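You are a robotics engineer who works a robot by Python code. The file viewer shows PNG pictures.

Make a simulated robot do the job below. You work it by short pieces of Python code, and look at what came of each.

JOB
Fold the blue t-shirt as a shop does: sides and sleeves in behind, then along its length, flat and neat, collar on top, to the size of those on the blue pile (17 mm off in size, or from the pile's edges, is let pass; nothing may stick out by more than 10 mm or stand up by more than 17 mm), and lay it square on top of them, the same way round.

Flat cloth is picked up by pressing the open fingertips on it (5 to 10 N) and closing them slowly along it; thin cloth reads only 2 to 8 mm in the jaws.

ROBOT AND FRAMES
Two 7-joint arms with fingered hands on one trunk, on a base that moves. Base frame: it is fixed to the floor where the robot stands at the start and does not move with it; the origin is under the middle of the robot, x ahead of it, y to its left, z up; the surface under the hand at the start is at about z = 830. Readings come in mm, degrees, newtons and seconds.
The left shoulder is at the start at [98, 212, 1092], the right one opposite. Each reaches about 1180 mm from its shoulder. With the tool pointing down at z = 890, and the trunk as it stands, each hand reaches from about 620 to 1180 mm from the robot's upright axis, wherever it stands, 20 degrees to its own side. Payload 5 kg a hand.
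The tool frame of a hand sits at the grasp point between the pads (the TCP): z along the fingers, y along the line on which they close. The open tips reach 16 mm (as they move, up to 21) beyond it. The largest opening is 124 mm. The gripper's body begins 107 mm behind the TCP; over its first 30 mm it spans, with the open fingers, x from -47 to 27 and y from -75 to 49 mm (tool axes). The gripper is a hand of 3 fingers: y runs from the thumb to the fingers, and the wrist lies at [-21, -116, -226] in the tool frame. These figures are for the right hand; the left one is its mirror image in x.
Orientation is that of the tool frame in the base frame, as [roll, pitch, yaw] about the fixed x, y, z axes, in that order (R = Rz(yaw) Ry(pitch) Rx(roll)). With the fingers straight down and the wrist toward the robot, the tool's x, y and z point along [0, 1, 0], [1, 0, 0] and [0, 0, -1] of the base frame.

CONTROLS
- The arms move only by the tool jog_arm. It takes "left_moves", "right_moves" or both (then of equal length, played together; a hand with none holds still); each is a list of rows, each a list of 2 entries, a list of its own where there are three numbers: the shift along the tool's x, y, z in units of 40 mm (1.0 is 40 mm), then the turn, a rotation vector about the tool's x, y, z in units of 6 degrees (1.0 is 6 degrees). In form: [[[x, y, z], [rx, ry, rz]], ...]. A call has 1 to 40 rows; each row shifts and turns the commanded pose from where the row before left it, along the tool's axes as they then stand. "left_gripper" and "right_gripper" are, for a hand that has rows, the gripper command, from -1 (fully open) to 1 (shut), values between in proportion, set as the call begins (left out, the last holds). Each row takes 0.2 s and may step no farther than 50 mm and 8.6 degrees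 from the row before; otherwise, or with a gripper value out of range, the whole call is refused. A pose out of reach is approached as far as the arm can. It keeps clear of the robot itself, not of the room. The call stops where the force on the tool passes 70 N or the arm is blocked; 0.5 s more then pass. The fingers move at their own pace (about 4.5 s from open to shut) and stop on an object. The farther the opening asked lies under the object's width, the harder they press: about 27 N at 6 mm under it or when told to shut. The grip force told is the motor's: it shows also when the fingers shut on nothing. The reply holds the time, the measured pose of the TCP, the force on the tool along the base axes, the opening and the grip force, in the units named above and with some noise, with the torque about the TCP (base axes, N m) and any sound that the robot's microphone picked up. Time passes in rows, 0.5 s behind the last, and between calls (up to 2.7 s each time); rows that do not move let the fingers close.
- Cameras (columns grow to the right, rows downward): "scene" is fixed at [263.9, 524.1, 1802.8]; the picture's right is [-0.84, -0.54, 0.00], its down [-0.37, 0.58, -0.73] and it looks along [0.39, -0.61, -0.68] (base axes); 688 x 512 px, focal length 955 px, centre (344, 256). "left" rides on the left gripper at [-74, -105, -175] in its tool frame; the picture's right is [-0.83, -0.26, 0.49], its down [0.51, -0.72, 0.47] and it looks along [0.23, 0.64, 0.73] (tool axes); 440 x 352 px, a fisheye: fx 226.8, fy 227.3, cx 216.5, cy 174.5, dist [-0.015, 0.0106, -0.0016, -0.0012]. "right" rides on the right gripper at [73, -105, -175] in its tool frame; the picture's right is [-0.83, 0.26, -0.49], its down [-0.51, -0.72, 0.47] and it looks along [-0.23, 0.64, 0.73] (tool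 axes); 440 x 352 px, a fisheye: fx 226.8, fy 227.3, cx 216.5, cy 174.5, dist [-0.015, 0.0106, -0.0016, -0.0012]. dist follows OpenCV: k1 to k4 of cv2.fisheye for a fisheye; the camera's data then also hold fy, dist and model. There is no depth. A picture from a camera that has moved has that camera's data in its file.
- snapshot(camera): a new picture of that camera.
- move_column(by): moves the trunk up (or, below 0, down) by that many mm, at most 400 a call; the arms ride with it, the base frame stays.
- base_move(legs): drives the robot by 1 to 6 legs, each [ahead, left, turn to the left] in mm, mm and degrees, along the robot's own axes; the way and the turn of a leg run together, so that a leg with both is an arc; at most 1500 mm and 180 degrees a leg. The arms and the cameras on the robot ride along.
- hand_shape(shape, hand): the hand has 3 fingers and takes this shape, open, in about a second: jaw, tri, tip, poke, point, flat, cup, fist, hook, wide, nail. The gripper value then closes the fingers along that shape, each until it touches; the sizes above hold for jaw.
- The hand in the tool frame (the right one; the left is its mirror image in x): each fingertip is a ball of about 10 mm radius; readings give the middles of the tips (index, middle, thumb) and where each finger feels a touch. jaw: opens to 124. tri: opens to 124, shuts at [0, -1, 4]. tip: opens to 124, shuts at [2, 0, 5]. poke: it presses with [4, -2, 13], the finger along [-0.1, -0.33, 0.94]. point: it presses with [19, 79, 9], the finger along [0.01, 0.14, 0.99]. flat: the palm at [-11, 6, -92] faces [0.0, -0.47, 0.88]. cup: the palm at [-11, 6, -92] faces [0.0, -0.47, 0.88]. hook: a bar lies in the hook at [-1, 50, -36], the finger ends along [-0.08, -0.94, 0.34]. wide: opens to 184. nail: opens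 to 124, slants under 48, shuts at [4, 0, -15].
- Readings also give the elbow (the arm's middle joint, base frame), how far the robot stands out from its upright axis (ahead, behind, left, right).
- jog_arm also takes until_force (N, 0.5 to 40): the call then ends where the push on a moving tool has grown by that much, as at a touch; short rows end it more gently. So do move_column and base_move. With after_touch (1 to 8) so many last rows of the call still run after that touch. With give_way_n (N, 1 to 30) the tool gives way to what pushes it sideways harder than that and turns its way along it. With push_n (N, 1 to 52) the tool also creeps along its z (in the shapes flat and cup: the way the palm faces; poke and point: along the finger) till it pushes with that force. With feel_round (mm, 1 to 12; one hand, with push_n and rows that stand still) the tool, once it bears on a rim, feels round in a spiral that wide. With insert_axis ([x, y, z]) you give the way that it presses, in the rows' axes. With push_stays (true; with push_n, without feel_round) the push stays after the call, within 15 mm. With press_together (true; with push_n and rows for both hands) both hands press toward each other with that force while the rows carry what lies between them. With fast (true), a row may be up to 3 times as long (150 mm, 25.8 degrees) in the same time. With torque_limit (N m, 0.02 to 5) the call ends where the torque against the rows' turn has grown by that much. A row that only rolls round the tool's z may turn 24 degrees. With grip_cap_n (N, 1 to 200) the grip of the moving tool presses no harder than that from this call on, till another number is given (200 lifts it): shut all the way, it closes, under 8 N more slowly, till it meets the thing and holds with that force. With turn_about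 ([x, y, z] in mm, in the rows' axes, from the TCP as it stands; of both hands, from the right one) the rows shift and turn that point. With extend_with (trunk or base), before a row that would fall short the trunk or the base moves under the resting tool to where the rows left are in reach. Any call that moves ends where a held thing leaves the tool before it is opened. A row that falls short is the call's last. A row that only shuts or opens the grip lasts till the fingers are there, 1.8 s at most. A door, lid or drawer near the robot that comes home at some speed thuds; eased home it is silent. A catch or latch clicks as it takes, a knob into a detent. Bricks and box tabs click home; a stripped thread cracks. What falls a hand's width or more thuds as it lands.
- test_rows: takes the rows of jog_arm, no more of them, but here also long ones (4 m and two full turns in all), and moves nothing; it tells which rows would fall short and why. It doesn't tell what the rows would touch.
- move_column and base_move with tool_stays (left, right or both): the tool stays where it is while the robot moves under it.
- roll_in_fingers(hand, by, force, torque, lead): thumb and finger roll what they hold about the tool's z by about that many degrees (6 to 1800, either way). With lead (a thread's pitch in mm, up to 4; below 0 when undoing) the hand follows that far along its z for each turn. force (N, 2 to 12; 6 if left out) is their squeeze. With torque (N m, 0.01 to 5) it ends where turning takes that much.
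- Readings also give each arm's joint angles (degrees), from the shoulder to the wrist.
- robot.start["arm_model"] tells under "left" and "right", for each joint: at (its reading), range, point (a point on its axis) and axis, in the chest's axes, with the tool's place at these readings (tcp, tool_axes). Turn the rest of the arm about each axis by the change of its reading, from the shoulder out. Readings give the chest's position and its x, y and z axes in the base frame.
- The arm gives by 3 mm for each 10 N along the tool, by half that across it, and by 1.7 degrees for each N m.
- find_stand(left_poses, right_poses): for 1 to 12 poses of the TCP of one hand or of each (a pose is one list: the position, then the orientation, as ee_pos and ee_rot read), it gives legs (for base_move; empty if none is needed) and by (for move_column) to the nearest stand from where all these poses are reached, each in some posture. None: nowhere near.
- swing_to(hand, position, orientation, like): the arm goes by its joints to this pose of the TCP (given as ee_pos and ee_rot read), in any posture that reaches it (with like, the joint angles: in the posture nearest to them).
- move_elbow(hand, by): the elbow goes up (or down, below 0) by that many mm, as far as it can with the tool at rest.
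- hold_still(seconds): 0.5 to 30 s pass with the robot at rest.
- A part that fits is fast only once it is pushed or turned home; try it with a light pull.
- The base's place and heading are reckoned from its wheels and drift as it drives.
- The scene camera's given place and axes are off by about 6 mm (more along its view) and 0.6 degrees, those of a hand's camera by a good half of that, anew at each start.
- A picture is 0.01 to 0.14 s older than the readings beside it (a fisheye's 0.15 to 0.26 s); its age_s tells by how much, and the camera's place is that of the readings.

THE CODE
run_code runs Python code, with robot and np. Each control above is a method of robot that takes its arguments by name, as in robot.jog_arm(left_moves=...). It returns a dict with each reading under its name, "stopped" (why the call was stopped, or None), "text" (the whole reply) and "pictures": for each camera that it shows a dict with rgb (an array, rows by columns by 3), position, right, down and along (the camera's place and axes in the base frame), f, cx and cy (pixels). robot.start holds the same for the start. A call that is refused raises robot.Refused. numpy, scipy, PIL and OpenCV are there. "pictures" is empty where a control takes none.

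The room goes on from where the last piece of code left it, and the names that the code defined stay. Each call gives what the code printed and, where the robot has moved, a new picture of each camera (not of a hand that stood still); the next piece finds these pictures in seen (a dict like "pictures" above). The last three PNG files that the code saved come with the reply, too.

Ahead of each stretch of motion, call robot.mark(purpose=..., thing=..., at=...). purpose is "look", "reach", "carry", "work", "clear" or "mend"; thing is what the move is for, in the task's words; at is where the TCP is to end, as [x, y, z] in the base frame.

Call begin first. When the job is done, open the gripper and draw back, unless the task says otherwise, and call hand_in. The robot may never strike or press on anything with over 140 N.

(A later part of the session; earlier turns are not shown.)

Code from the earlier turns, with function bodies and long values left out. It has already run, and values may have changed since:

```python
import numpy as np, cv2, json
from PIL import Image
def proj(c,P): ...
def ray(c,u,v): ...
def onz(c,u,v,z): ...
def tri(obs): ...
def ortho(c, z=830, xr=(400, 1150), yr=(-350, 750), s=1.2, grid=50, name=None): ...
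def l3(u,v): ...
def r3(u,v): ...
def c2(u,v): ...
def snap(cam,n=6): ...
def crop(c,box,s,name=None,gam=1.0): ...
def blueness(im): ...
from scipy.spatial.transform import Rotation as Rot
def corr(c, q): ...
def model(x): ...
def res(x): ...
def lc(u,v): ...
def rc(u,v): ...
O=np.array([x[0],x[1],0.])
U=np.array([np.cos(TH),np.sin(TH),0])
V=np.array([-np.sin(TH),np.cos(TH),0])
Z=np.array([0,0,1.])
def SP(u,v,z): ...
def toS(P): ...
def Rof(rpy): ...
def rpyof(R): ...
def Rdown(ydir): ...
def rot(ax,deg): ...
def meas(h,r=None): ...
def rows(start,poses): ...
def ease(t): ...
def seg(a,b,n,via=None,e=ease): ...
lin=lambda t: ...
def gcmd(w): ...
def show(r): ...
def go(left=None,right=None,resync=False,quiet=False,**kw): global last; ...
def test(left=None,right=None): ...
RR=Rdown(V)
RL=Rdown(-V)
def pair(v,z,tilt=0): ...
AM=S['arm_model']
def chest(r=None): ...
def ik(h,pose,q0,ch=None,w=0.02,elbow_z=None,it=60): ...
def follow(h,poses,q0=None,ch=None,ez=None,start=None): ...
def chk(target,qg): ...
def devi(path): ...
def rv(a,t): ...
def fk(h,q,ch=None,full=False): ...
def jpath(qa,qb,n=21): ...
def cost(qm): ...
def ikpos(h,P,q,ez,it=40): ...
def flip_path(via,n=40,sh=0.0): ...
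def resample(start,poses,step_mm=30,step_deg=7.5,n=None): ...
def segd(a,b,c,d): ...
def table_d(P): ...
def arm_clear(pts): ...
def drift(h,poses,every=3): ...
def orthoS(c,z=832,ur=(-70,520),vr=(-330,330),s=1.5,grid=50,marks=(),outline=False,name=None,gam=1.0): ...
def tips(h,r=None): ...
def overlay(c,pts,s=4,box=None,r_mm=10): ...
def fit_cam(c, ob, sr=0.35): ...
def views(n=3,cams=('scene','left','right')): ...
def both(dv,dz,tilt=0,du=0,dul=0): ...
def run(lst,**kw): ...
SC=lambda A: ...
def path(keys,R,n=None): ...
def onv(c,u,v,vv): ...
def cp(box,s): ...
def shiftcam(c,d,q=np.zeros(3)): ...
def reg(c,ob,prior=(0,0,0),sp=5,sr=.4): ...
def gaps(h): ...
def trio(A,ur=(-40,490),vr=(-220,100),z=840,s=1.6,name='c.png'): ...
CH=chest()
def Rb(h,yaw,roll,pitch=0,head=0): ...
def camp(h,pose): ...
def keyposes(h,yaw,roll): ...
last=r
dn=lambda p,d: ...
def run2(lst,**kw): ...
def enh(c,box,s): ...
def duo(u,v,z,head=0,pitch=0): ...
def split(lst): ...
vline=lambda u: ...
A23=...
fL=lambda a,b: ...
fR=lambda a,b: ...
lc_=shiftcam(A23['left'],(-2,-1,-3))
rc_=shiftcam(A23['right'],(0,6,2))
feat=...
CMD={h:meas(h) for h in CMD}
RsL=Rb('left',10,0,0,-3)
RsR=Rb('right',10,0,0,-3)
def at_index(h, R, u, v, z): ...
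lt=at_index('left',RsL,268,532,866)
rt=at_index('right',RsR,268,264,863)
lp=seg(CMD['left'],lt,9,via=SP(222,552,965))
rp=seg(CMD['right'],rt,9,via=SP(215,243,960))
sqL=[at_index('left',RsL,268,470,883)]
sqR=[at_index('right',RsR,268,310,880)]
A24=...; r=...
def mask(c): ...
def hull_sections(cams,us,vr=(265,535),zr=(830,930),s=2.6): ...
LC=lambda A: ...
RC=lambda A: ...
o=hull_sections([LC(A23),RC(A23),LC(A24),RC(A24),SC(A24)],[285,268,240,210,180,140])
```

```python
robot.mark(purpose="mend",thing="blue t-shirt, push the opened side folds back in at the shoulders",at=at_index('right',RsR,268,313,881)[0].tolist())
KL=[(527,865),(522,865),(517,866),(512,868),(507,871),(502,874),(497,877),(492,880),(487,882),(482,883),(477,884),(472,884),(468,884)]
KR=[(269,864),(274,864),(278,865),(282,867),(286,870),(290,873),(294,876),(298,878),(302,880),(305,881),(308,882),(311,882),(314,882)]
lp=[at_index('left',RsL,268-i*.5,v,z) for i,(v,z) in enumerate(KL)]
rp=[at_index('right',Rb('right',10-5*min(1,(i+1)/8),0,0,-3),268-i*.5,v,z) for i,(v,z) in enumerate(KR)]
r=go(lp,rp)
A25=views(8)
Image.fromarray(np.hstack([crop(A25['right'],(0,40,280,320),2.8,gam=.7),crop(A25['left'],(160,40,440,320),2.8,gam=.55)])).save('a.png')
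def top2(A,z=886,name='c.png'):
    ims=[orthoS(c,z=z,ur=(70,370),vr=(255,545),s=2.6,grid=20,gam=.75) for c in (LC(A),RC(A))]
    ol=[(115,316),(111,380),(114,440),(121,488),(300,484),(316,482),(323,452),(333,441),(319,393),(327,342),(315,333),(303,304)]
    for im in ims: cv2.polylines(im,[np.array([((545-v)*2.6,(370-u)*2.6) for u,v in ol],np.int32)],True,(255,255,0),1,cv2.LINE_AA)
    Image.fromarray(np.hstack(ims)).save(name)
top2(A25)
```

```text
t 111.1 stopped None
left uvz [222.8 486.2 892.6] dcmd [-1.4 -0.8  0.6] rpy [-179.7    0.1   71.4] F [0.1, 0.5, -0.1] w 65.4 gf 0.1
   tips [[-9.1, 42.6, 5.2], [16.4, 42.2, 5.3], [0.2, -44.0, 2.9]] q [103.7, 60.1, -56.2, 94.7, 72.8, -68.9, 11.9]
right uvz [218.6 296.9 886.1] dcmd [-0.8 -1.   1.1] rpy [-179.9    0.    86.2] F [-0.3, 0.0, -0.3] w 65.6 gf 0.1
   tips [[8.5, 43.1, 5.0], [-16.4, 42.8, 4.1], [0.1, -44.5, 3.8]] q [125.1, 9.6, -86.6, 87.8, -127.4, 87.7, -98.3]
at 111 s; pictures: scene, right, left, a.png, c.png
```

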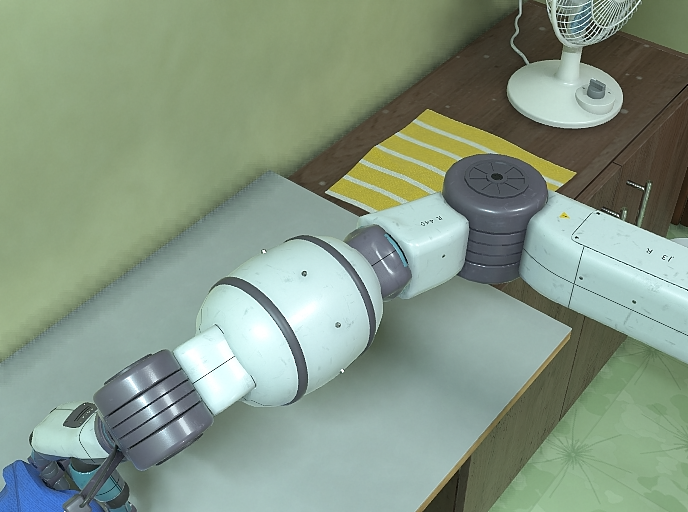

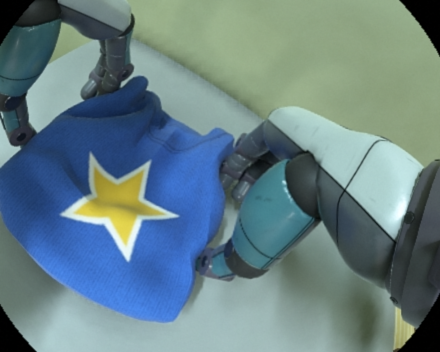

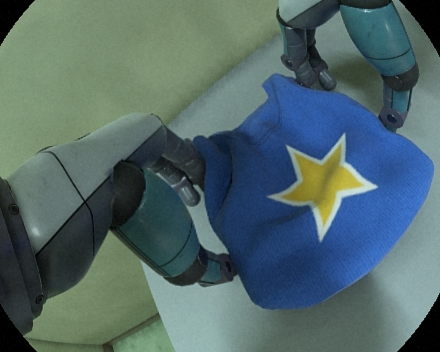

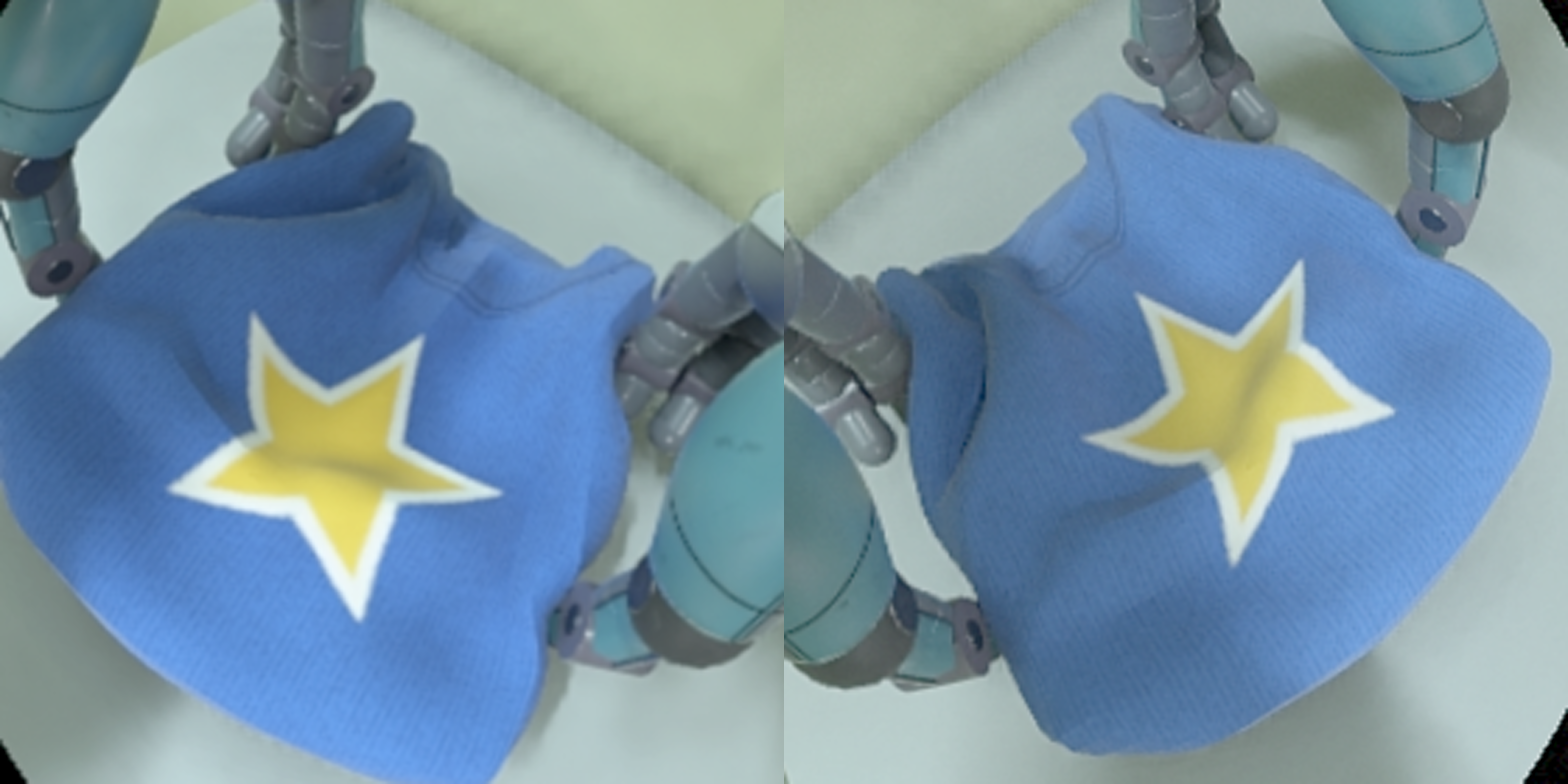

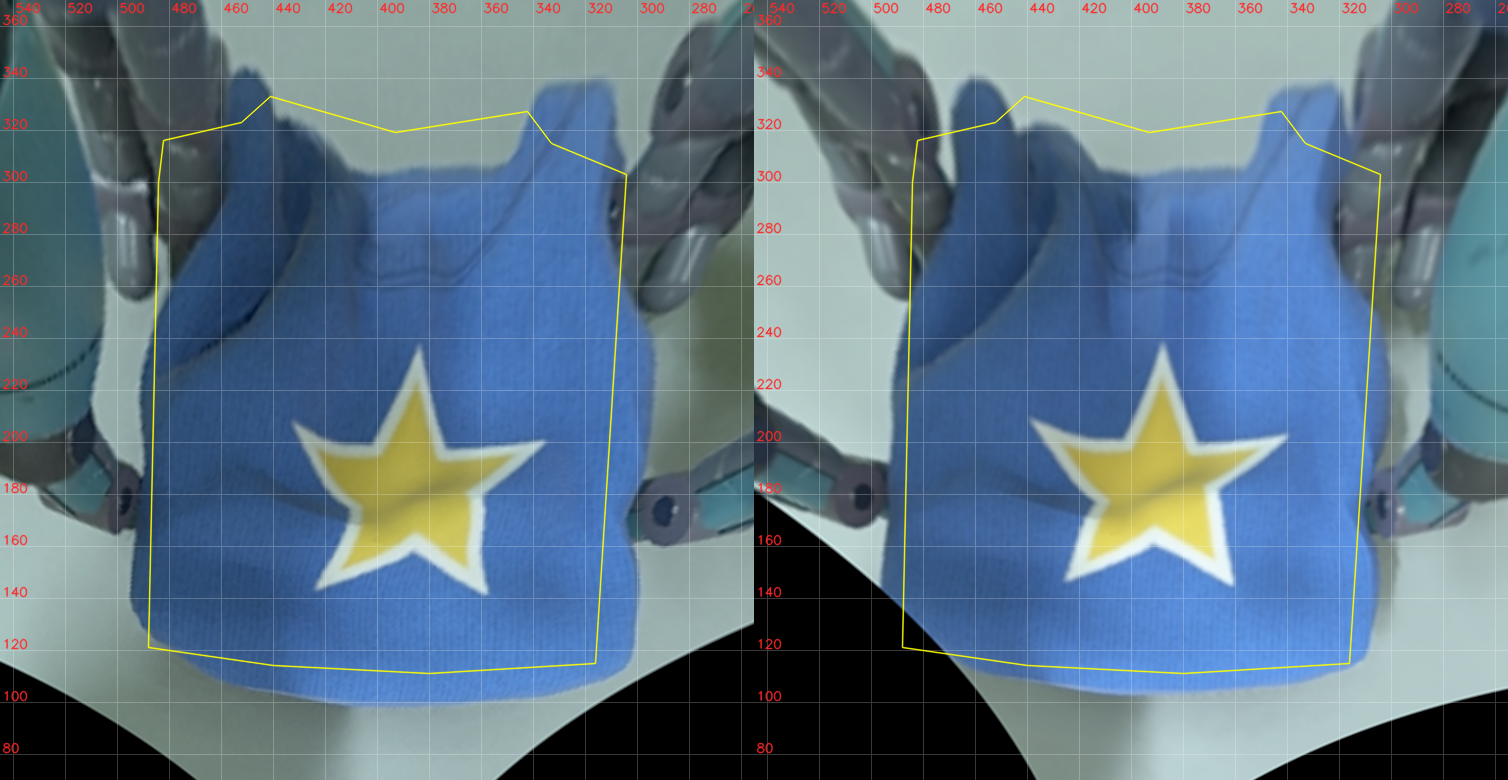

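```python
RsR2=Rb('right',5,0,0,-3)
robot.mark(purpose="mend",thing="blue t-shirt, ease off the shoulders",at=at_index('right',RsR2,240,272,876)[0].tolist())
KL=[(262,472,883),(262,478,881),(261,486,879),(259,495,878),(255,505,877),(250,514,877),(244,521,877),(240,524,877)]
KR=[(262,311,881),(262,306,880),(261,300,878),(259,293,877),(255,285,876),(250,278,876),(244,273,876),(240,271,876)]
r=go([at_index('left',RsL,*k) for k in KL],[at_index('right',RsR2,*k) for k in KR])
A26=views(8)
Image.fromarray(np.hstack([crop(A26['right'],(0,20,280,320),2.8,gam=.7),crop(A26['left'],(160,20,440,320),2.8,gam=.55)])).save('a.png')
top2(A26)
```

```text
t 113.2 stopped None
left uvz [200.7 543.  885.4] dcmd [-1.3  0.   0.4] rpy [-179.8   -0.1   71.4] F [0.3, 0.0, -0.3] w 65.6 gf 0.0
   tips [[-8.2, 43.5, 4.7], [16.4, 42.2, 5.3], [0.2, -44.0, 2.9]] q [101.8, 65.1, -55.6, 93.7, 76.7, -66.4, 6.3]
right uvz [196.3 254.2 880.5] dcmd [-1.1 -0.7  1.5] rpy [180.   -0.1  86.2] F [-0.1, -0.1, -0.2] w 65.6 gf 0.1
   tips [[8.5, 43.1, 5.0], [-16.4, 42.8, 4.1], [0.1, -44.5, 3.8]] q [124.6, 15.1, -86.9, 96.0, -127.7, 88.9, -96.0]
at 113 s; pictures: scene, right, left, a.png, c.png
```

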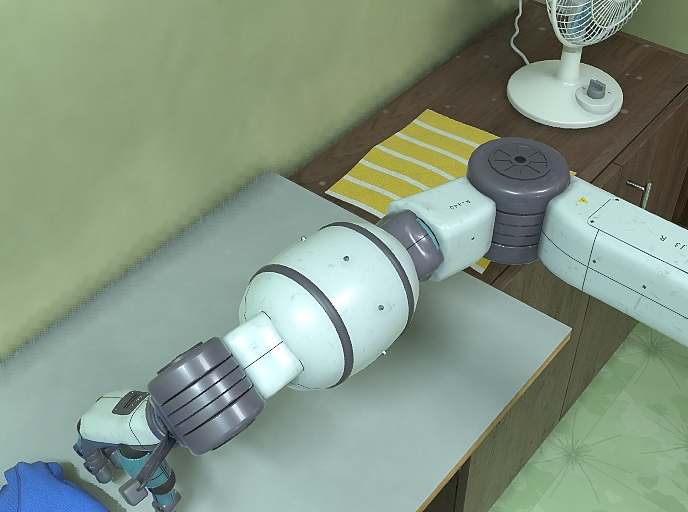

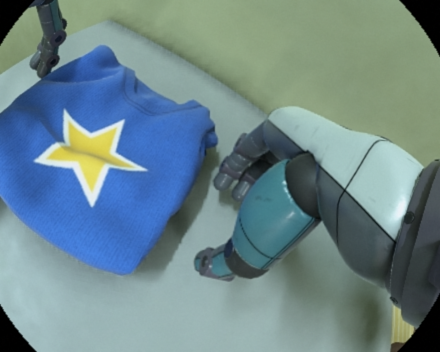

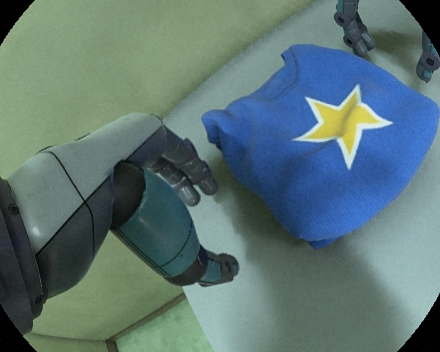

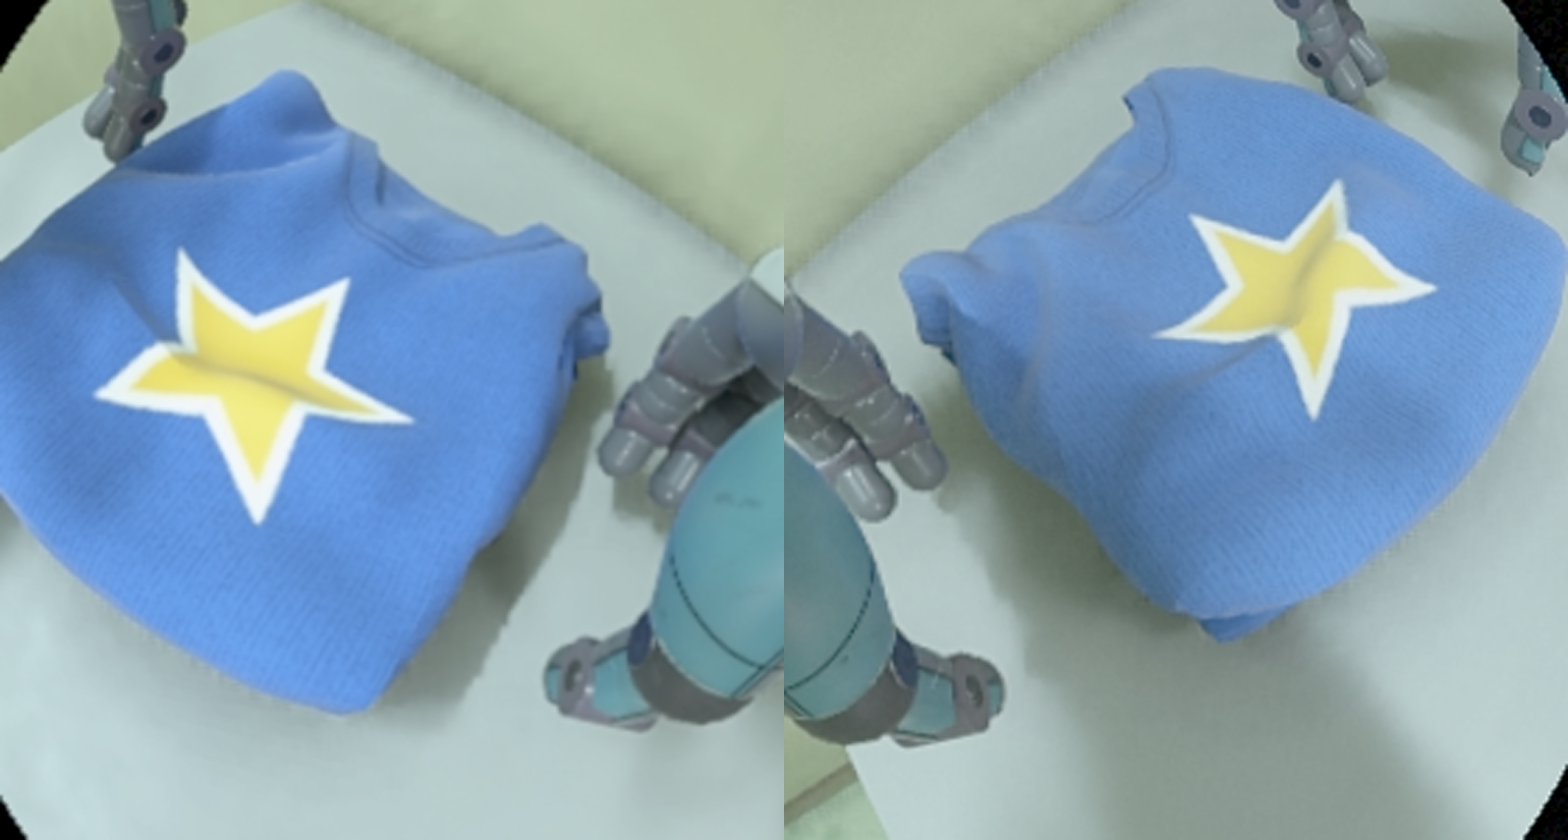

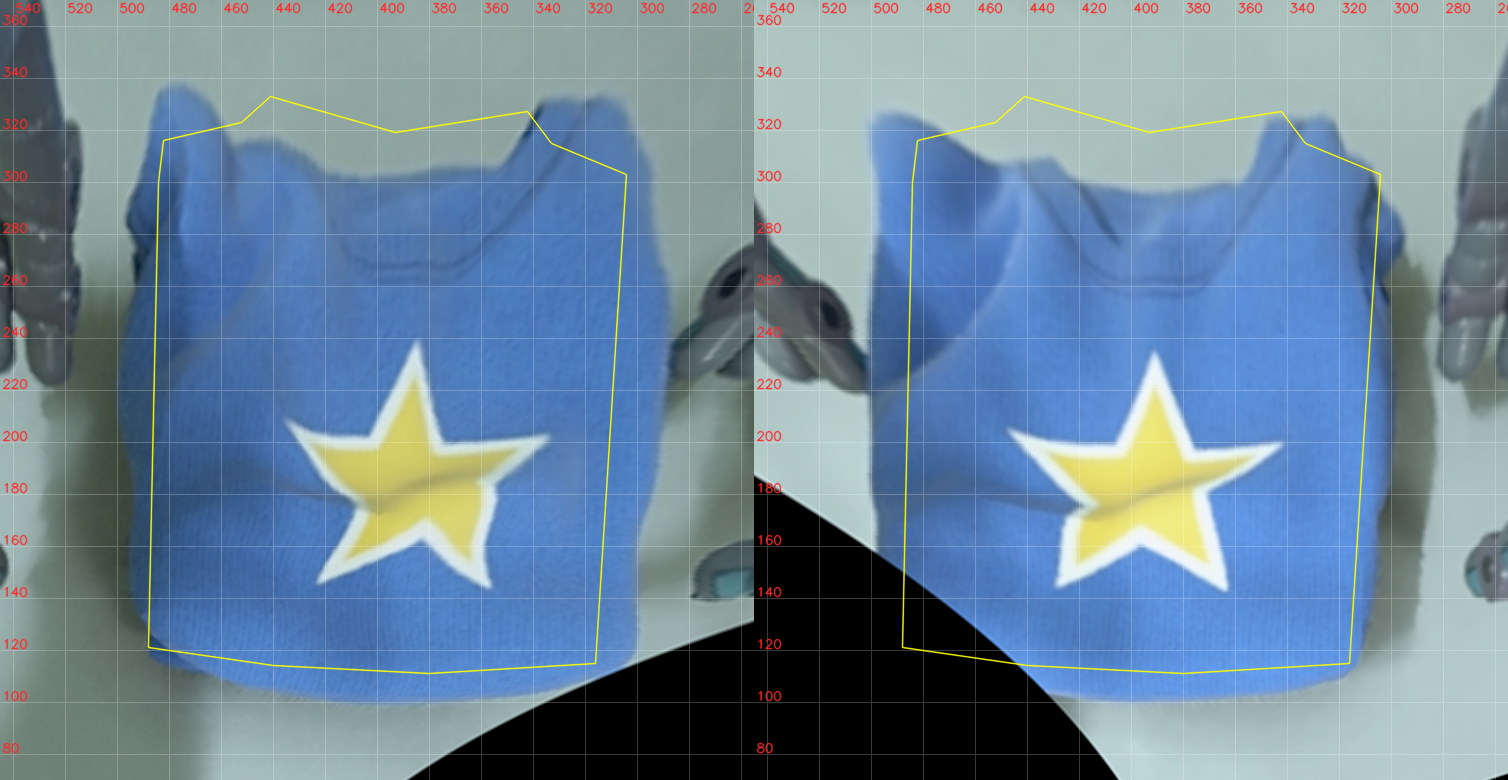

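```python
import inspect
A27=views(6)
Image.fromarray(np.hstack([cv2.resize(A27[k]['rgb'].astype(np.uint8),None,fx=2.2,fy=2.2,interpolation=cv2.INTER_CUBIC) for k in ('left','right')])).save('a.png')
Image.fromarray(cv2.resize(A27['scene']['rgb'].astype(np.uint8),None,fx=1.6,fy=1.6,interpolation=cv2.INTER_CUBIC)).save('b.png')
top2(A27,z=885)
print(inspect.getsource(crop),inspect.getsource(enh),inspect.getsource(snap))
print(last['text'])
```

```text
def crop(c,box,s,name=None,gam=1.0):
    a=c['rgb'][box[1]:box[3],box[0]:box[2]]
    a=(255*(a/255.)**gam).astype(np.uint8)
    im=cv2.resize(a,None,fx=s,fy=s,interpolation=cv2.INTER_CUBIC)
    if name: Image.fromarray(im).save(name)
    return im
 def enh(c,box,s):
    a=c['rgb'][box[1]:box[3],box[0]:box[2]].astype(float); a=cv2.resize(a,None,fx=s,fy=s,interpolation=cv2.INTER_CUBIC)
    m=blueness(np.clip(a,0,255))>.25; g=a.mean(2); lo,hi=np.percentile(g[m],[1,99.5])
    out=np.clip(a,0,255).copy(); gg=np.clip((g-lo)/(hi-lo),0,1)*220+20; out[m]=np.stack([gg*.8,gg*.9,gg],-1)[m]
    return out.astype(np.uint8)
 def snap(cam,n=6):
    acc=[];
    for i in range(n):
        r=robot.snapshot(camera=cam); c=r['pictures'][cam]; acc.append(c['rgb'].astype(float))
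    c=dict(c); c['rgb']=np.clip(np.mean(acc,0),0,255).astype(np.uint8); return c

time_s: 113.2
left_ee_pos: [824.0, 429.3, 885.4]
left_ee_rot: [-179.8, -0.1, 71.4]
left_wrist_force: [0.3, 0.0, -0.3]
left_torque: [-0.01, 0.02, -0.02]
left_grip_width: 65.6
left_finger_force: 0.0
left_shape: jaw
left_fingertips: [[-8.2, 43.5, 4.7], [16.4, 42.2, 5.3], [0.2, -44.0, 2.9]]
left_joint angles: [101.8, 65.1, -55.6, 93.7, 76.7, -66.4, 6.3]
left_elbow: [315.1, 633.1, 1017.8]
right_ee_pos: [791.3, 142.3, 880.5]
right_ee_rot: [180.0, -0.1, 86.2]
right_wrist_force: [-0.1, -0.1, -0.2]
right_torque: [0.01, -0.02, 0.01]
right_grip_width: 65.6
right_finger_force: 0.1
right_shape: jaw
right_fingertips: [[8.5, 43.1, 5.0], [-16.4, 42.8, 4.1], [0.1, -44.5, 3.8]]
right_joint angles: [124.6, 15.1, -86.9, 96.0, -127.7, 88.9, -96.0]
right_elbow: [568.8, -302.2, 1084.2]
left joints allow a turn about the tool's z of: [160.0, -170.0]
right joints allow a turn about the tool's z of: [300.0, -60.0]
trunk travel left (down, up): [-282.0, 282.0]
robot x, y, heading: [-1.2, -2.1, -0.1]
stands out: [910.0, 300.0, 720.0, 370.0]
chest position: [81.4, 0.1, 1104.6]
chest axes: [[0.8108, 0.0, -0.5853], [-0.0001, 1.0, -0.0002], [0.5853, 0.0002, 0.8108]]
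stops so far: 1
at 113 s; pictures: a.png, b.png, c.png
```

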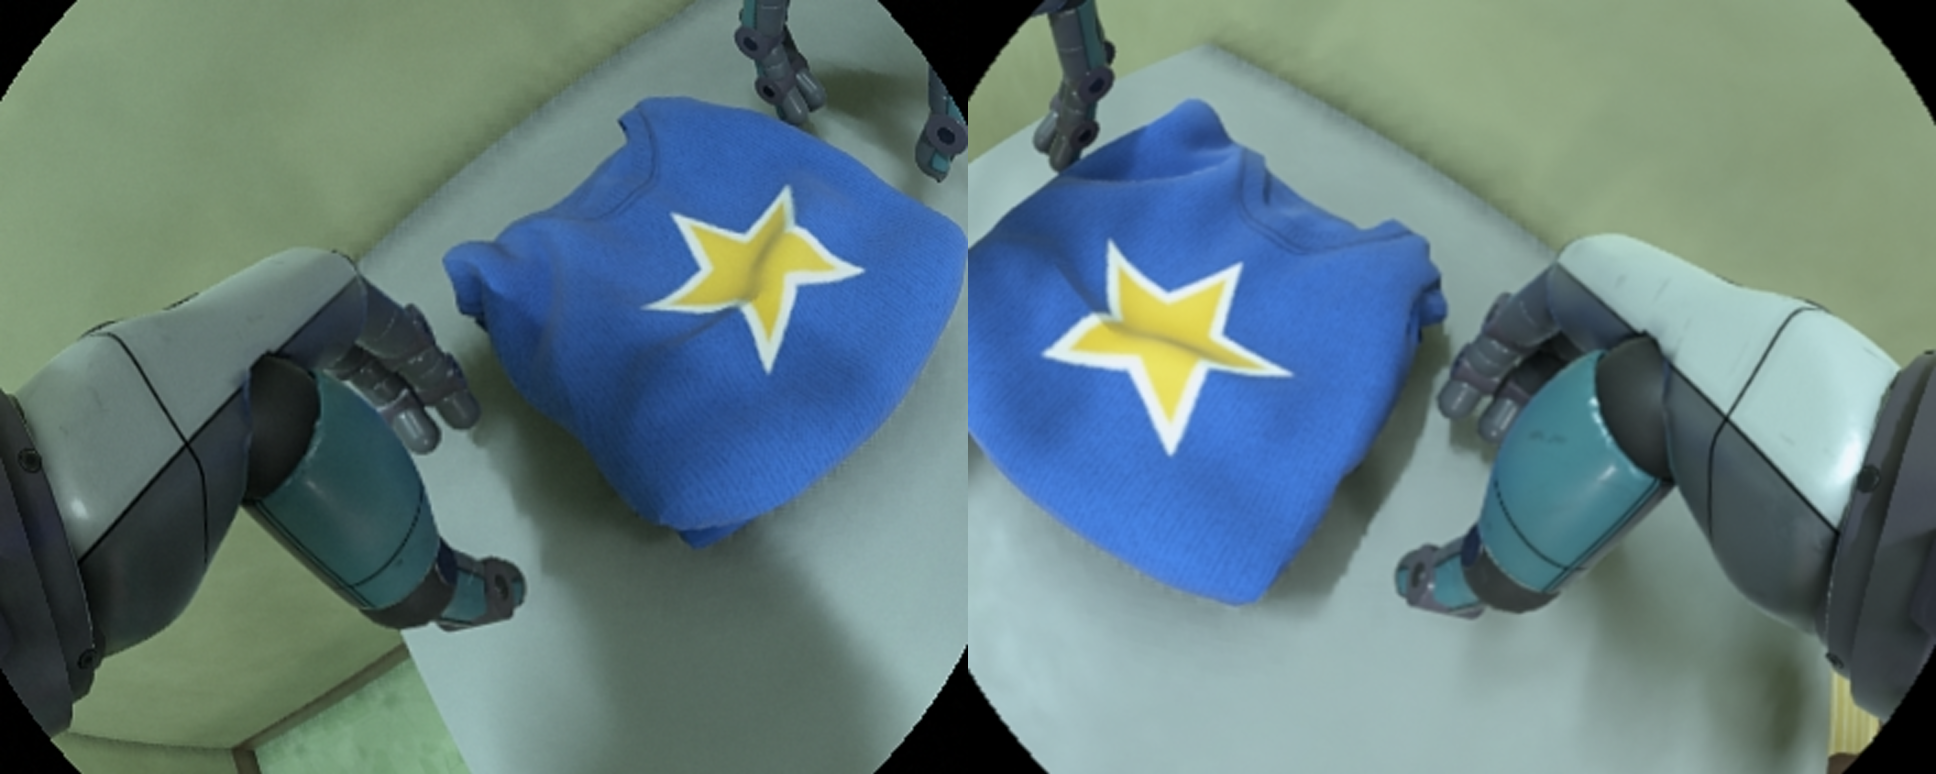

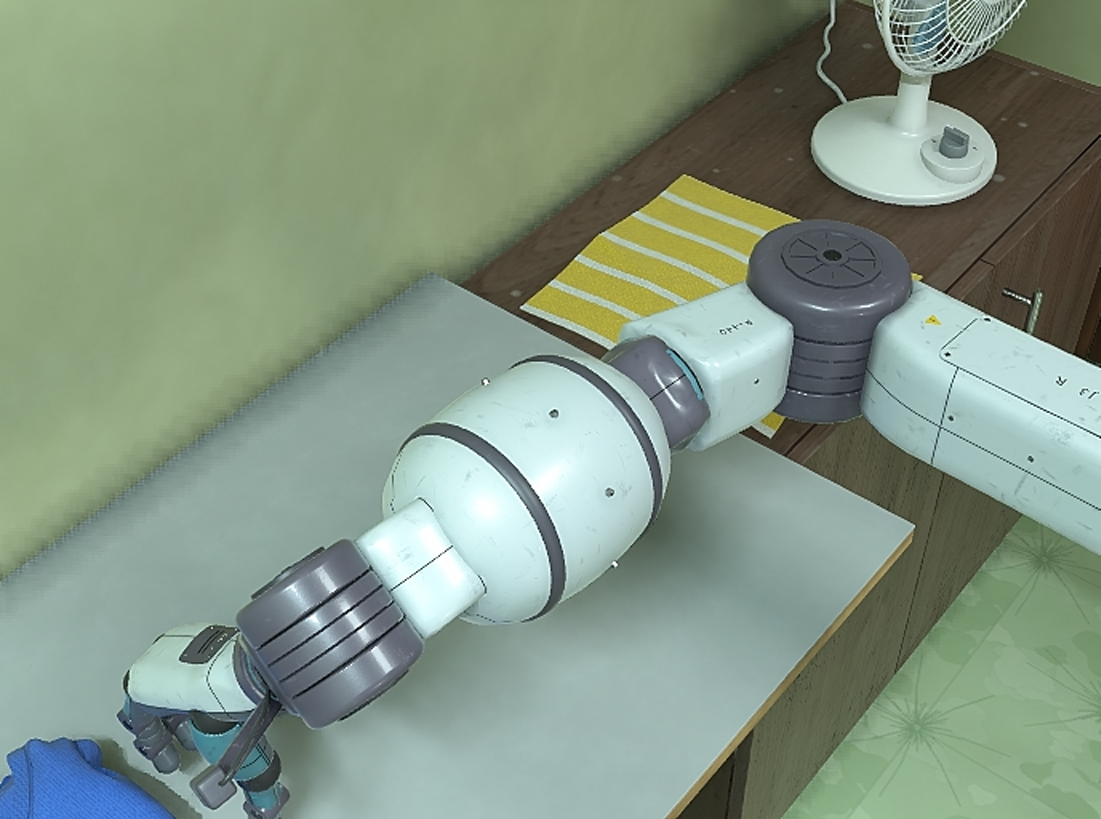

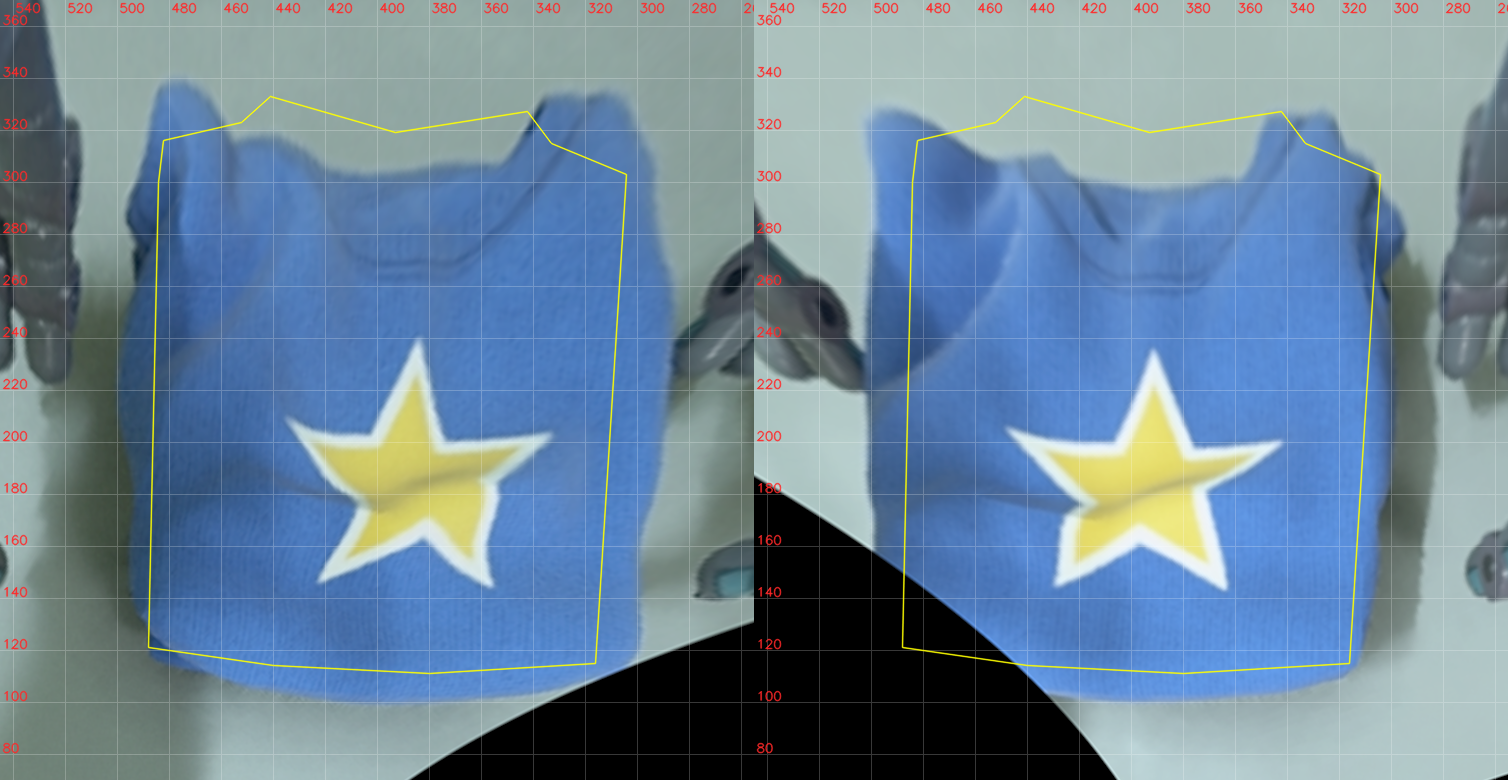

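```python
L,R_=LC(A27),RC(A27)
print(toS(L['position']),toS(R_['position']))
def fromortho(px,py,side,z=885):
    if side=='R': px-=754
    return SP(370-py/2.6,545-px/2.6,z)
pairs={'star top':((419,340),(1153,349)),'star L':((287,417),(1007,427)),'star R':((553,434),(1283,442)),'star BL':((319,582),(1055,588)),'star BR':((493,587),(1227,590)),
'in TL':((371,432),(1103,443)),'in TR':((446,441),(1191,452)),'in L':((357,507),(1077,507)),'in R':((499,487),(1207,492)),'in B':((426,537),(1141,542)),
'collar L':((365,272),(1103,285)),'collar R':((470,266),(1207,290)),'Lsh':((176,79),(885,107)),'Rpeak':((548,96),(1270,113))}
for k,(a,b) in pairs.items():
    ua=proj(L,fromortho(*a,'L')); ub=proj(R_,fromortho(*b,'R'))
    P,e=tri([(L,*ua),(R_,*ub)]); print(k,np.round(toS(P),0),e)
Image.fromarray(np.hstack([enh(A27['left'],(190,30,440,260),3.8),enh(A27['right'],(0,40,250,270),3.8)])).save('a.png')
hs=hull_sections([L,R_,SC(A27)],[140,180,220,260,290,310])
Image.fromarray(np.vstack([np.hstack(hs[:2]),np.hstack(hs[2:4]),np.hstack(hs[4:])])).save('b.png')
```

```text
[  81.3  493.1 1057.1] [  88.5  329.9 1056.6]
star top [231. 389. 893.] [1.1, 1.1]
star L [198. 439. 898.] [1.2, 1.2]
star R [196. 341. 894.] [1.1, 1.1]
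star BL [142. 425. 892.] [0.9, 0.9]
star BR [141. 362. 893.] [0.4, 0.4]
in TL [196. 407. 894.] [1.5, 1.5]
in TR [196. 376. 888.] [1.7, 1.7]
in L [168. 414. 898.] [0.2, 0.2]
in R [172. 367. 902.] [0.5, 0.5]
in B [156. 391. 899.] [0.5, 0.5]
collar L [256. 408. 891.] [1.6, 1.6]
collar R [257. 370. 891.] [3.0, 3.0]
Lsh [307. 479. 903.] [2.5, 2.5]
Rpeak [314. 346. 896.] [1.6, 1.6]
at 113 s; pictures: a.png, b.png
```

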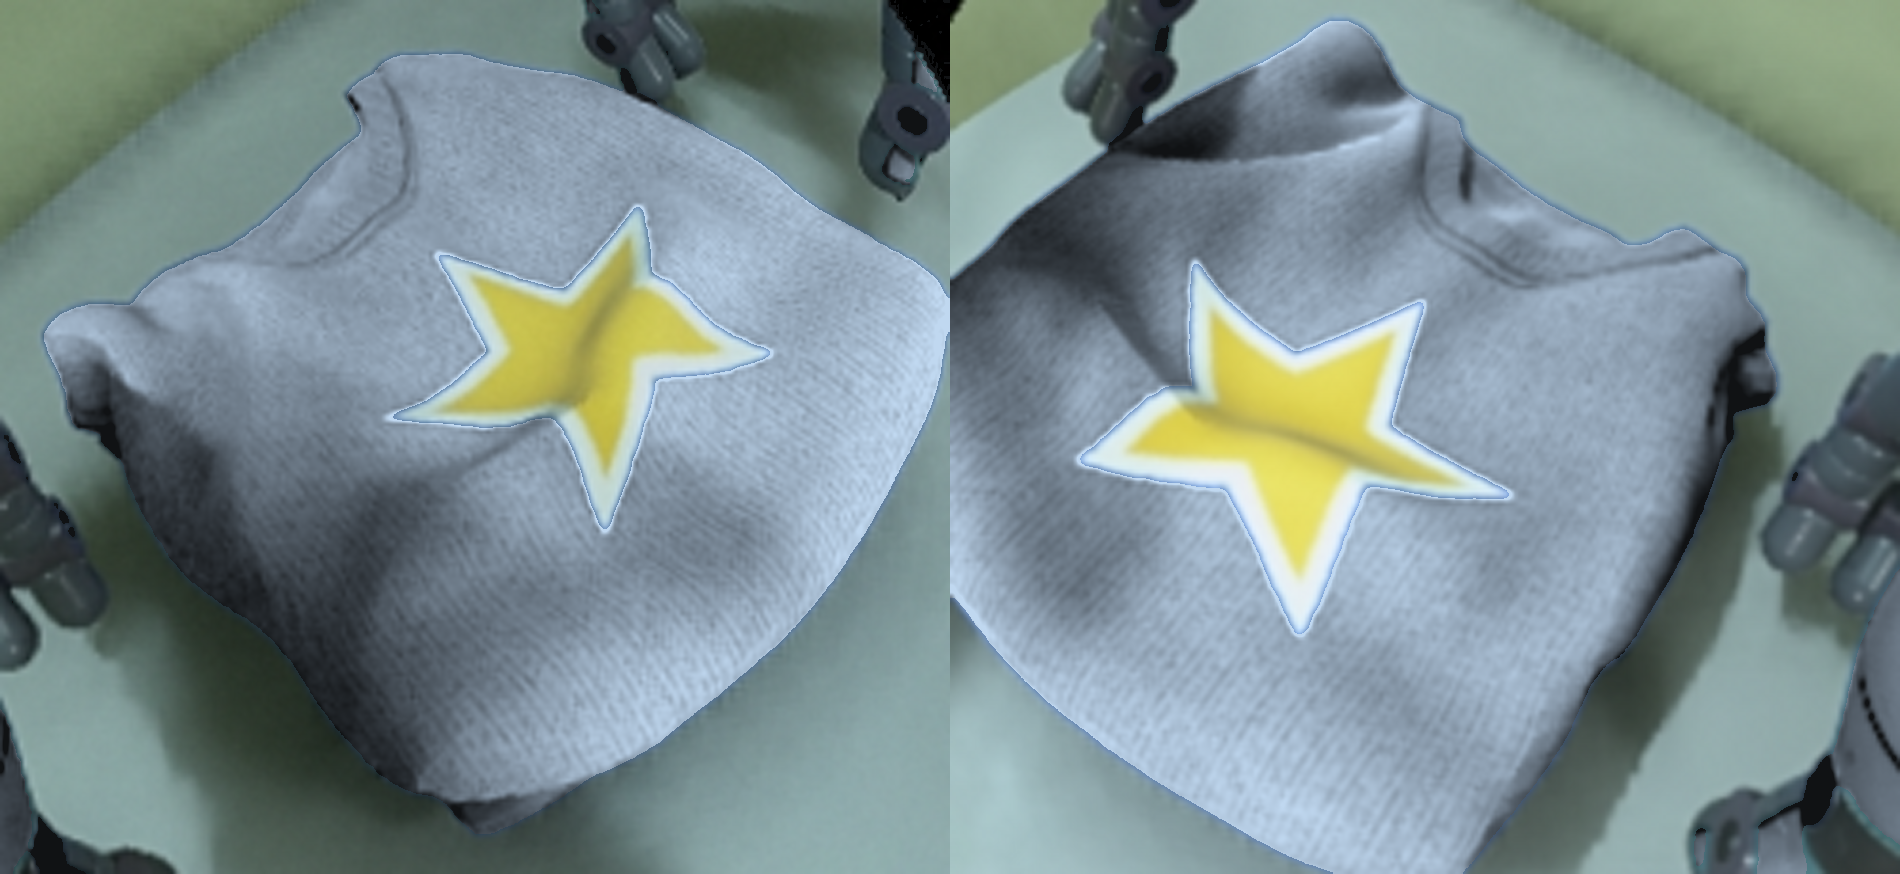

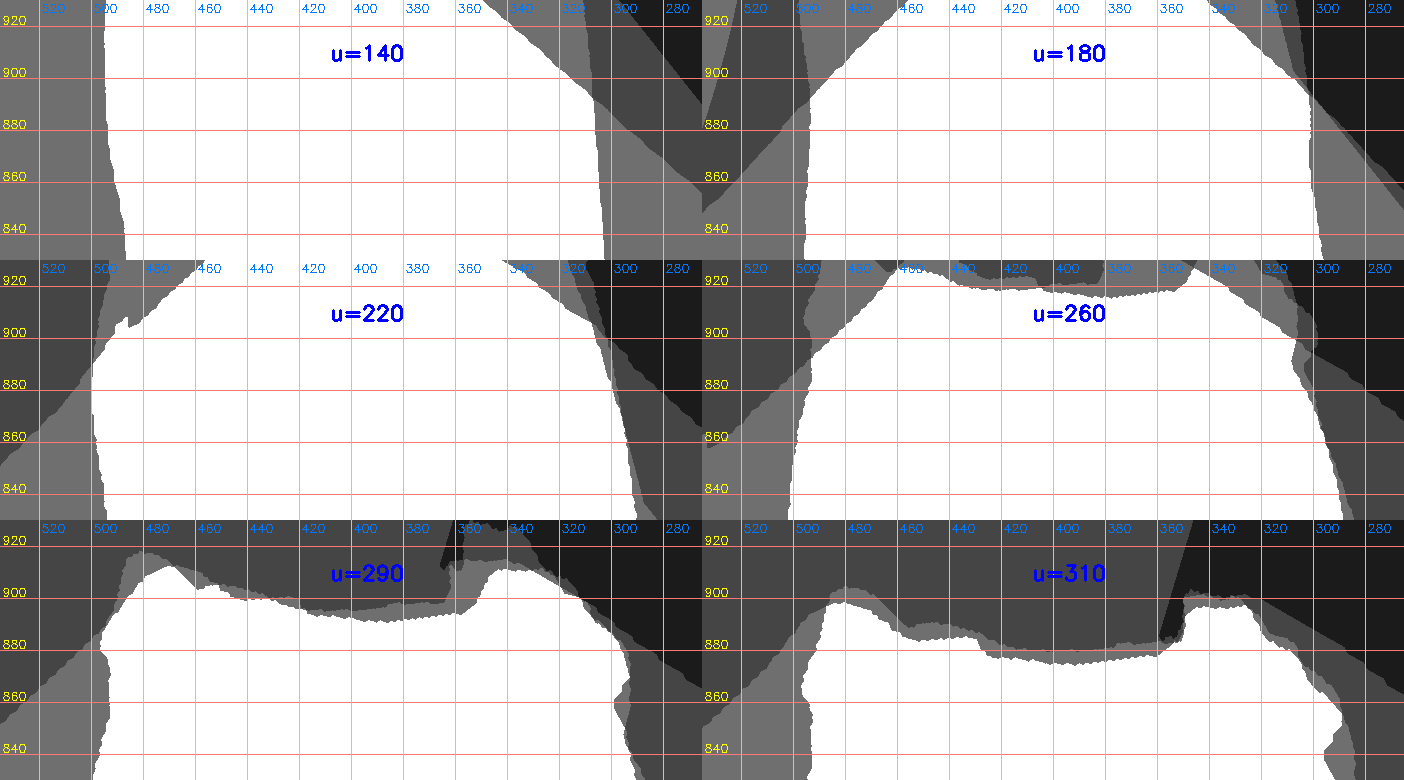

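```python
def P6(u,v,z,R): return list(SP(u,v,z))+list(rpyof(R))
def tl(R,a): return rot(U,a)@R
print('tilt check RR, +20 about U: z=',(tl(RR,20)[:,2]@V).round(2))
for name,lp,rp in [
 ('straight',[P6(292,481,895,RL),P6(30,480,1040,RL),P6(30,260,1235,RL),P6(30,-100,860,RL)],[P6(270,452,880,RR),P6(400,260,1235,RR),P6(400,-100,860,RR)]),
 ('tilted',[P6(292,481,895,RL),P6(30,480,1040,RL),P6(30,260,1235,tl(RL,-30)),P6(30,-100,860,RL)],[P6(270,452,880,RR),P6(400,260,1235,tl(RR,40)),P6(400,-100,860,RR)])]:
    r=robot.find_stand(left_poses=lp,right_poses=rp); print(name,r['text'][:400])
print(CH)
```

```text
tilt check RR, +20 about U: z= 0.34
straight legs: [[225.0, -75.0, 0.0], [0.0, 0.0, 15.0]]
by: 0.0
tilted legs: [[225.0, -75.0, 0.0], [0.0, 0.0, 15.0]]
by: 0.0
(array([  81.2,   -0.1, 1104.8]), array([[ 0.8, -0. ,  0.6],
       [ 0. ,  1. , -0. ],
       [-0.6,  0. ,  0.8]]))
at 113 s; pictures: scene
```

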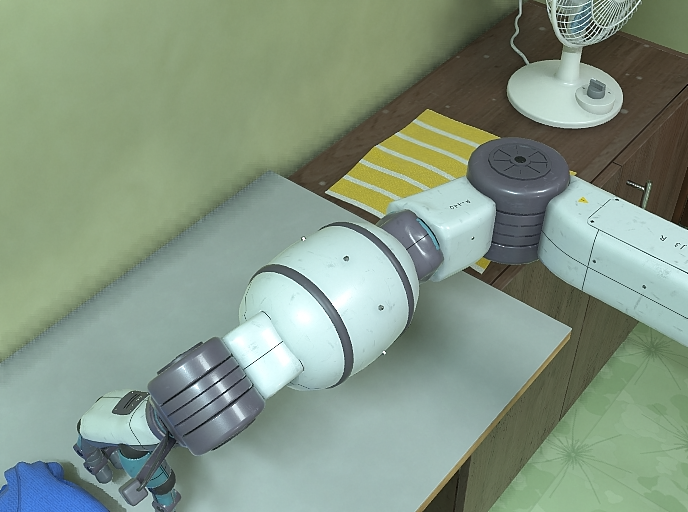

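```python
def ikl(h,pose,q0,ch=None,it=80,elbow_z=None,mg=4):
    q=np.array(q0,float); rg=np.array(AM[h]['range']); lo=rg[:,0]+mg; hi=rg[:,1]-mg
    for _ in range(it):
        P,R,pts,axs=fk(h,q,ch,True)
        e=np.r_[pose[0]-P,300*Rot.from_matrix(pose[1]@R.T).as_rotvec()]
        J=np.vstack([np.cross(axs,P-pts).T,300*axs.T])
        if elbow_z is not None:
            Je=np.cross(axs,pts[3]-pts)[:,2].copy(); Je[3:]=0
            J=np.vstack([J,0.05*Je]); e=np.r_[e,0.05*(elbow_z-pts[3][2])]
        free=np.ones(7,bool)
        for k in range(3):
            Jf=J*free; dq=np.degrees(Jf.T@np.linalg.solve(Jf@Jf.T+25*np.eye(len(e)),e))
            bad=((q<=lo)&(dq<0))|((q>=hi)&(dq>0))
            if not bad.any(): break
            free&=~bad
        mx=np.abs(dq).max()
        if mx>10: dq*=10/mx
        q=np.clip(q+dq,lo,hi)
        if mx<.01: break
    P,R,pts,axs=fk(h,q,ch,True)
    return q,np.linalg.norm(pose[0]-P)+5*np.degrees(np.linalg.norm(Rot.from_matrix(pose[1]@R.T).as_rotvec())),pts
ch=chest()
qR0=np.array([120,30,-70,80,-120,60,110.])
qL0=np.array(last['left_joint angles'])
def tp(R,a,b): return rot(U,a)@rot(V,-b)@R   # a: tips toward +v ; b: tips toward +u
print('tips toward +u',(tp(RR,0,20)[:,2]@U).round(2))
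for (u,v,z) in [(270,452,880),(400,260,1235),(400,100,1100),(400,-100,860),(400,260,1200)]:
    for a,b in [(0,0),(30,0),(0,25),(30,25),(45,35)]:
        q,e,pts=ikl('right',(SP(u,v,z),tp(RR,a,b)),qR0,ch,elbow_z=1100)
        print('R',(u,v,z),(a,b),q.round(0),'err %.0f'%e,pts[3].round(0))
for (u,v,z) in [(292,481,895),(30,480,1040),(30,260,1235),(30,-100,860)]:
    for a,b in [(0,0),(-30,0),(0,25)]:
        q,e,pts=ikl('left',(SP(u,v,z),tp(RL,a,b)),qL0+[0,0,0,0,0,0,80],ch,elbow_z=1100)
        print('L',(u,v,z),(a,b),q.round(0),'err %.0f'%e,pts[3].round(0))
```

```text
tips toward +u 0.34
R (270, 452, 880) (0, 0) [127. -13. -90.  33. -64.  63. 135.] err 0 [ 557.  -73. 1100.]
R (270, 452, 880) (30, 0) [ 128.    2. -106.   53.  -12.   35.  103.] err 0 [ 577. -190. 1100.]
R (270, 452, 880) (0, 25) [127.  -2. -92.  62. -97.  46. 155.] err 0 [ 574. -159. 1100.]
R (270, 452, 880) (30, 25) [125.   9. -99.  74. -99.  10. 168.] err 1 [ 576. -249. 1077.]
R (270, 452, 880) (45, 35) [  94.    8.  -63.   80. -138.   16.  168.] err 2 [ 514. -242.  857.]
R (400, 260, 1235) (0, 0) [ 145.  -13.    3.    6. -145.   95.  120.] err 85 [ 527. -108. 1281.]
R (400, 260, 1235) (30, 0) [ 140.   -8.    2.    6. -116.   85.  114.] err 27 [ 548. -148. 1246.]
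R (400, 260, 1235) (0, 25) [ 137.  -16.    3.   26. -154.   90.  112.] err 2 [ 544.  -84. 1215.]
R (400, 260, 1235) (30, 25) [ 123.    4.  -33.   53. -101.   66.  130.] err 0 [ 577. -226. 1100.]
R (400, 260, 1235) (45, 35) [124.  19. -60.  69. -81.  31. 136.] err 0 [ 559. -342. 1100.]
R (400, 100, 1100) (0, 0) [ 132.   -4.    1.   17. -143.  103.  112.] err 3 [ 568. -178. 1183.]
R (400, 100, 1100) (30, 0) [124.  16. -51.  38. -62.  81. 117.] err 0 [ 565. -320. 1100.]
R (400, 100, 1100) (0, 25) [124.  19. -53.  62. -98.  79. 126.] err 0 [ 560. -340. 1100.]
R (400, 100, 1100) (30, 25) [125.  33. -71.  70. -59.  46. 118.] err 0 [ 517. -445. 1100.]
R (400, 100, 1100) (45, 35) [126.  40. -83.  80. -30.  20.  95.] err 0 [ 486. -493. 1100.]
R (400, -100, 860) (0, 0) [127.  29. -95.  43. -50.  77. 104.] err 0 [ 532. -416. 1100.]
R (400, -100, 860) (30, 0) [ 129.   29. -125.   36.    9.   78.   78.] err 0 [ 529. -421. 1100.]
R (400, -100, 860) (0, 25) [127.  44. -95.  72. -63.  49. 106.] err 0 [ 468. -517. 1100.]
R (400, -100, 860) (30, 25) [ 129.   47. -110.   68.   -2.   42.   65.] err 0 [ 449. -538. 1100.]
R (400, -100, 860) (45, 35) [ 130.   49. -121.   73.   40.   42.   29.] err 0 [ 438. -550. 1100.]
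R (400, 260, 1200) (0, 0) [ 143.  -13.    3.    6. -145.   94.  119.] err 72 [ 533. -106. 1266.]
R (400, 260, 1200) (30, 0) [ 138.   -8.    2.    6. -116.   84.  112.] err 17 [ 553. -147. 1229.]
R (400, 260, 1200) (0, 25) [ 130.  -16.    1.   34. -154.   92.  113.] err 1 [ 553.  -81. 1166.]
R (400, 260, 1200) (30, 25) [124.  10. -46.  56. -89.  58. 130.] err 0 [ 574. -269. 1100.]
R (400, 260, 1200) (45, 35) [125.  22. -66.  71. -75.  26. 134.] err 0 [ 554. -359. 1100.]
L (292, 481, 895) (0, 0) [127.  37. -87.  43. 125. -93. -89.] err 0 [ 499.  475. 1100.]
L (292, 481, 895) (-30, 0) [ 122.   26.  -95.    6.  160. -111. -104.] err 5 [ 544.  386. 1060.]
L (292, 481, 895) (0, 25) [127.  53. -90.  70. 126. -64. -95.] err 0 [ 412.  574. 1100.]
L (30, 480, 1040) (0, 0) [124.  69. -66.  96. 126. -96. -61.] err 0 [ 298.  647. 1100.]
L (30, 480, 1040) (-30, 0) [126.  74. -80.  88. 156. -86. -77.] err 0 [ 260.  663. 1100.]
L (30, 480, 1040) (0, 25) [122.  81. -65. 109. 122. -74. -74.] err 0 [ 206.  679. 1100.]
L (30, 260, 1235) (0, 0) [ 123.   37.  -35.   95.  116. -111.  -22.] err 0 [ 494.  481. 1103.]
L (30, 260, 1235) (-30, 0) [123.  55. -50.  98. 142. -78. -39.] err 0 [ 393.  589. 1100.]
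L (30, 260, 1235) (0, 25) [122.  45. -34. 110. 106. -97. -34.] err 0 [ 450.  537. 1100.]
L (30, -100, 860) (0, 0) [127.  22. -92. 108.  98. -52. -13.] err 0 [ 555.  357. 1100.]
L (30, -100, 860) (-30, 0) [ 128.   32. -105.  111.  141.  -18.  -59.] err 0 [ 523.  433. 1100.]
L (30, -100, 860) (0, 25) [127.  24. -94. 121.  62. -51.   4.] err 0 [ 550.  370. 1100.]
at 113 s; pictures: none, as the robot has not moved
```

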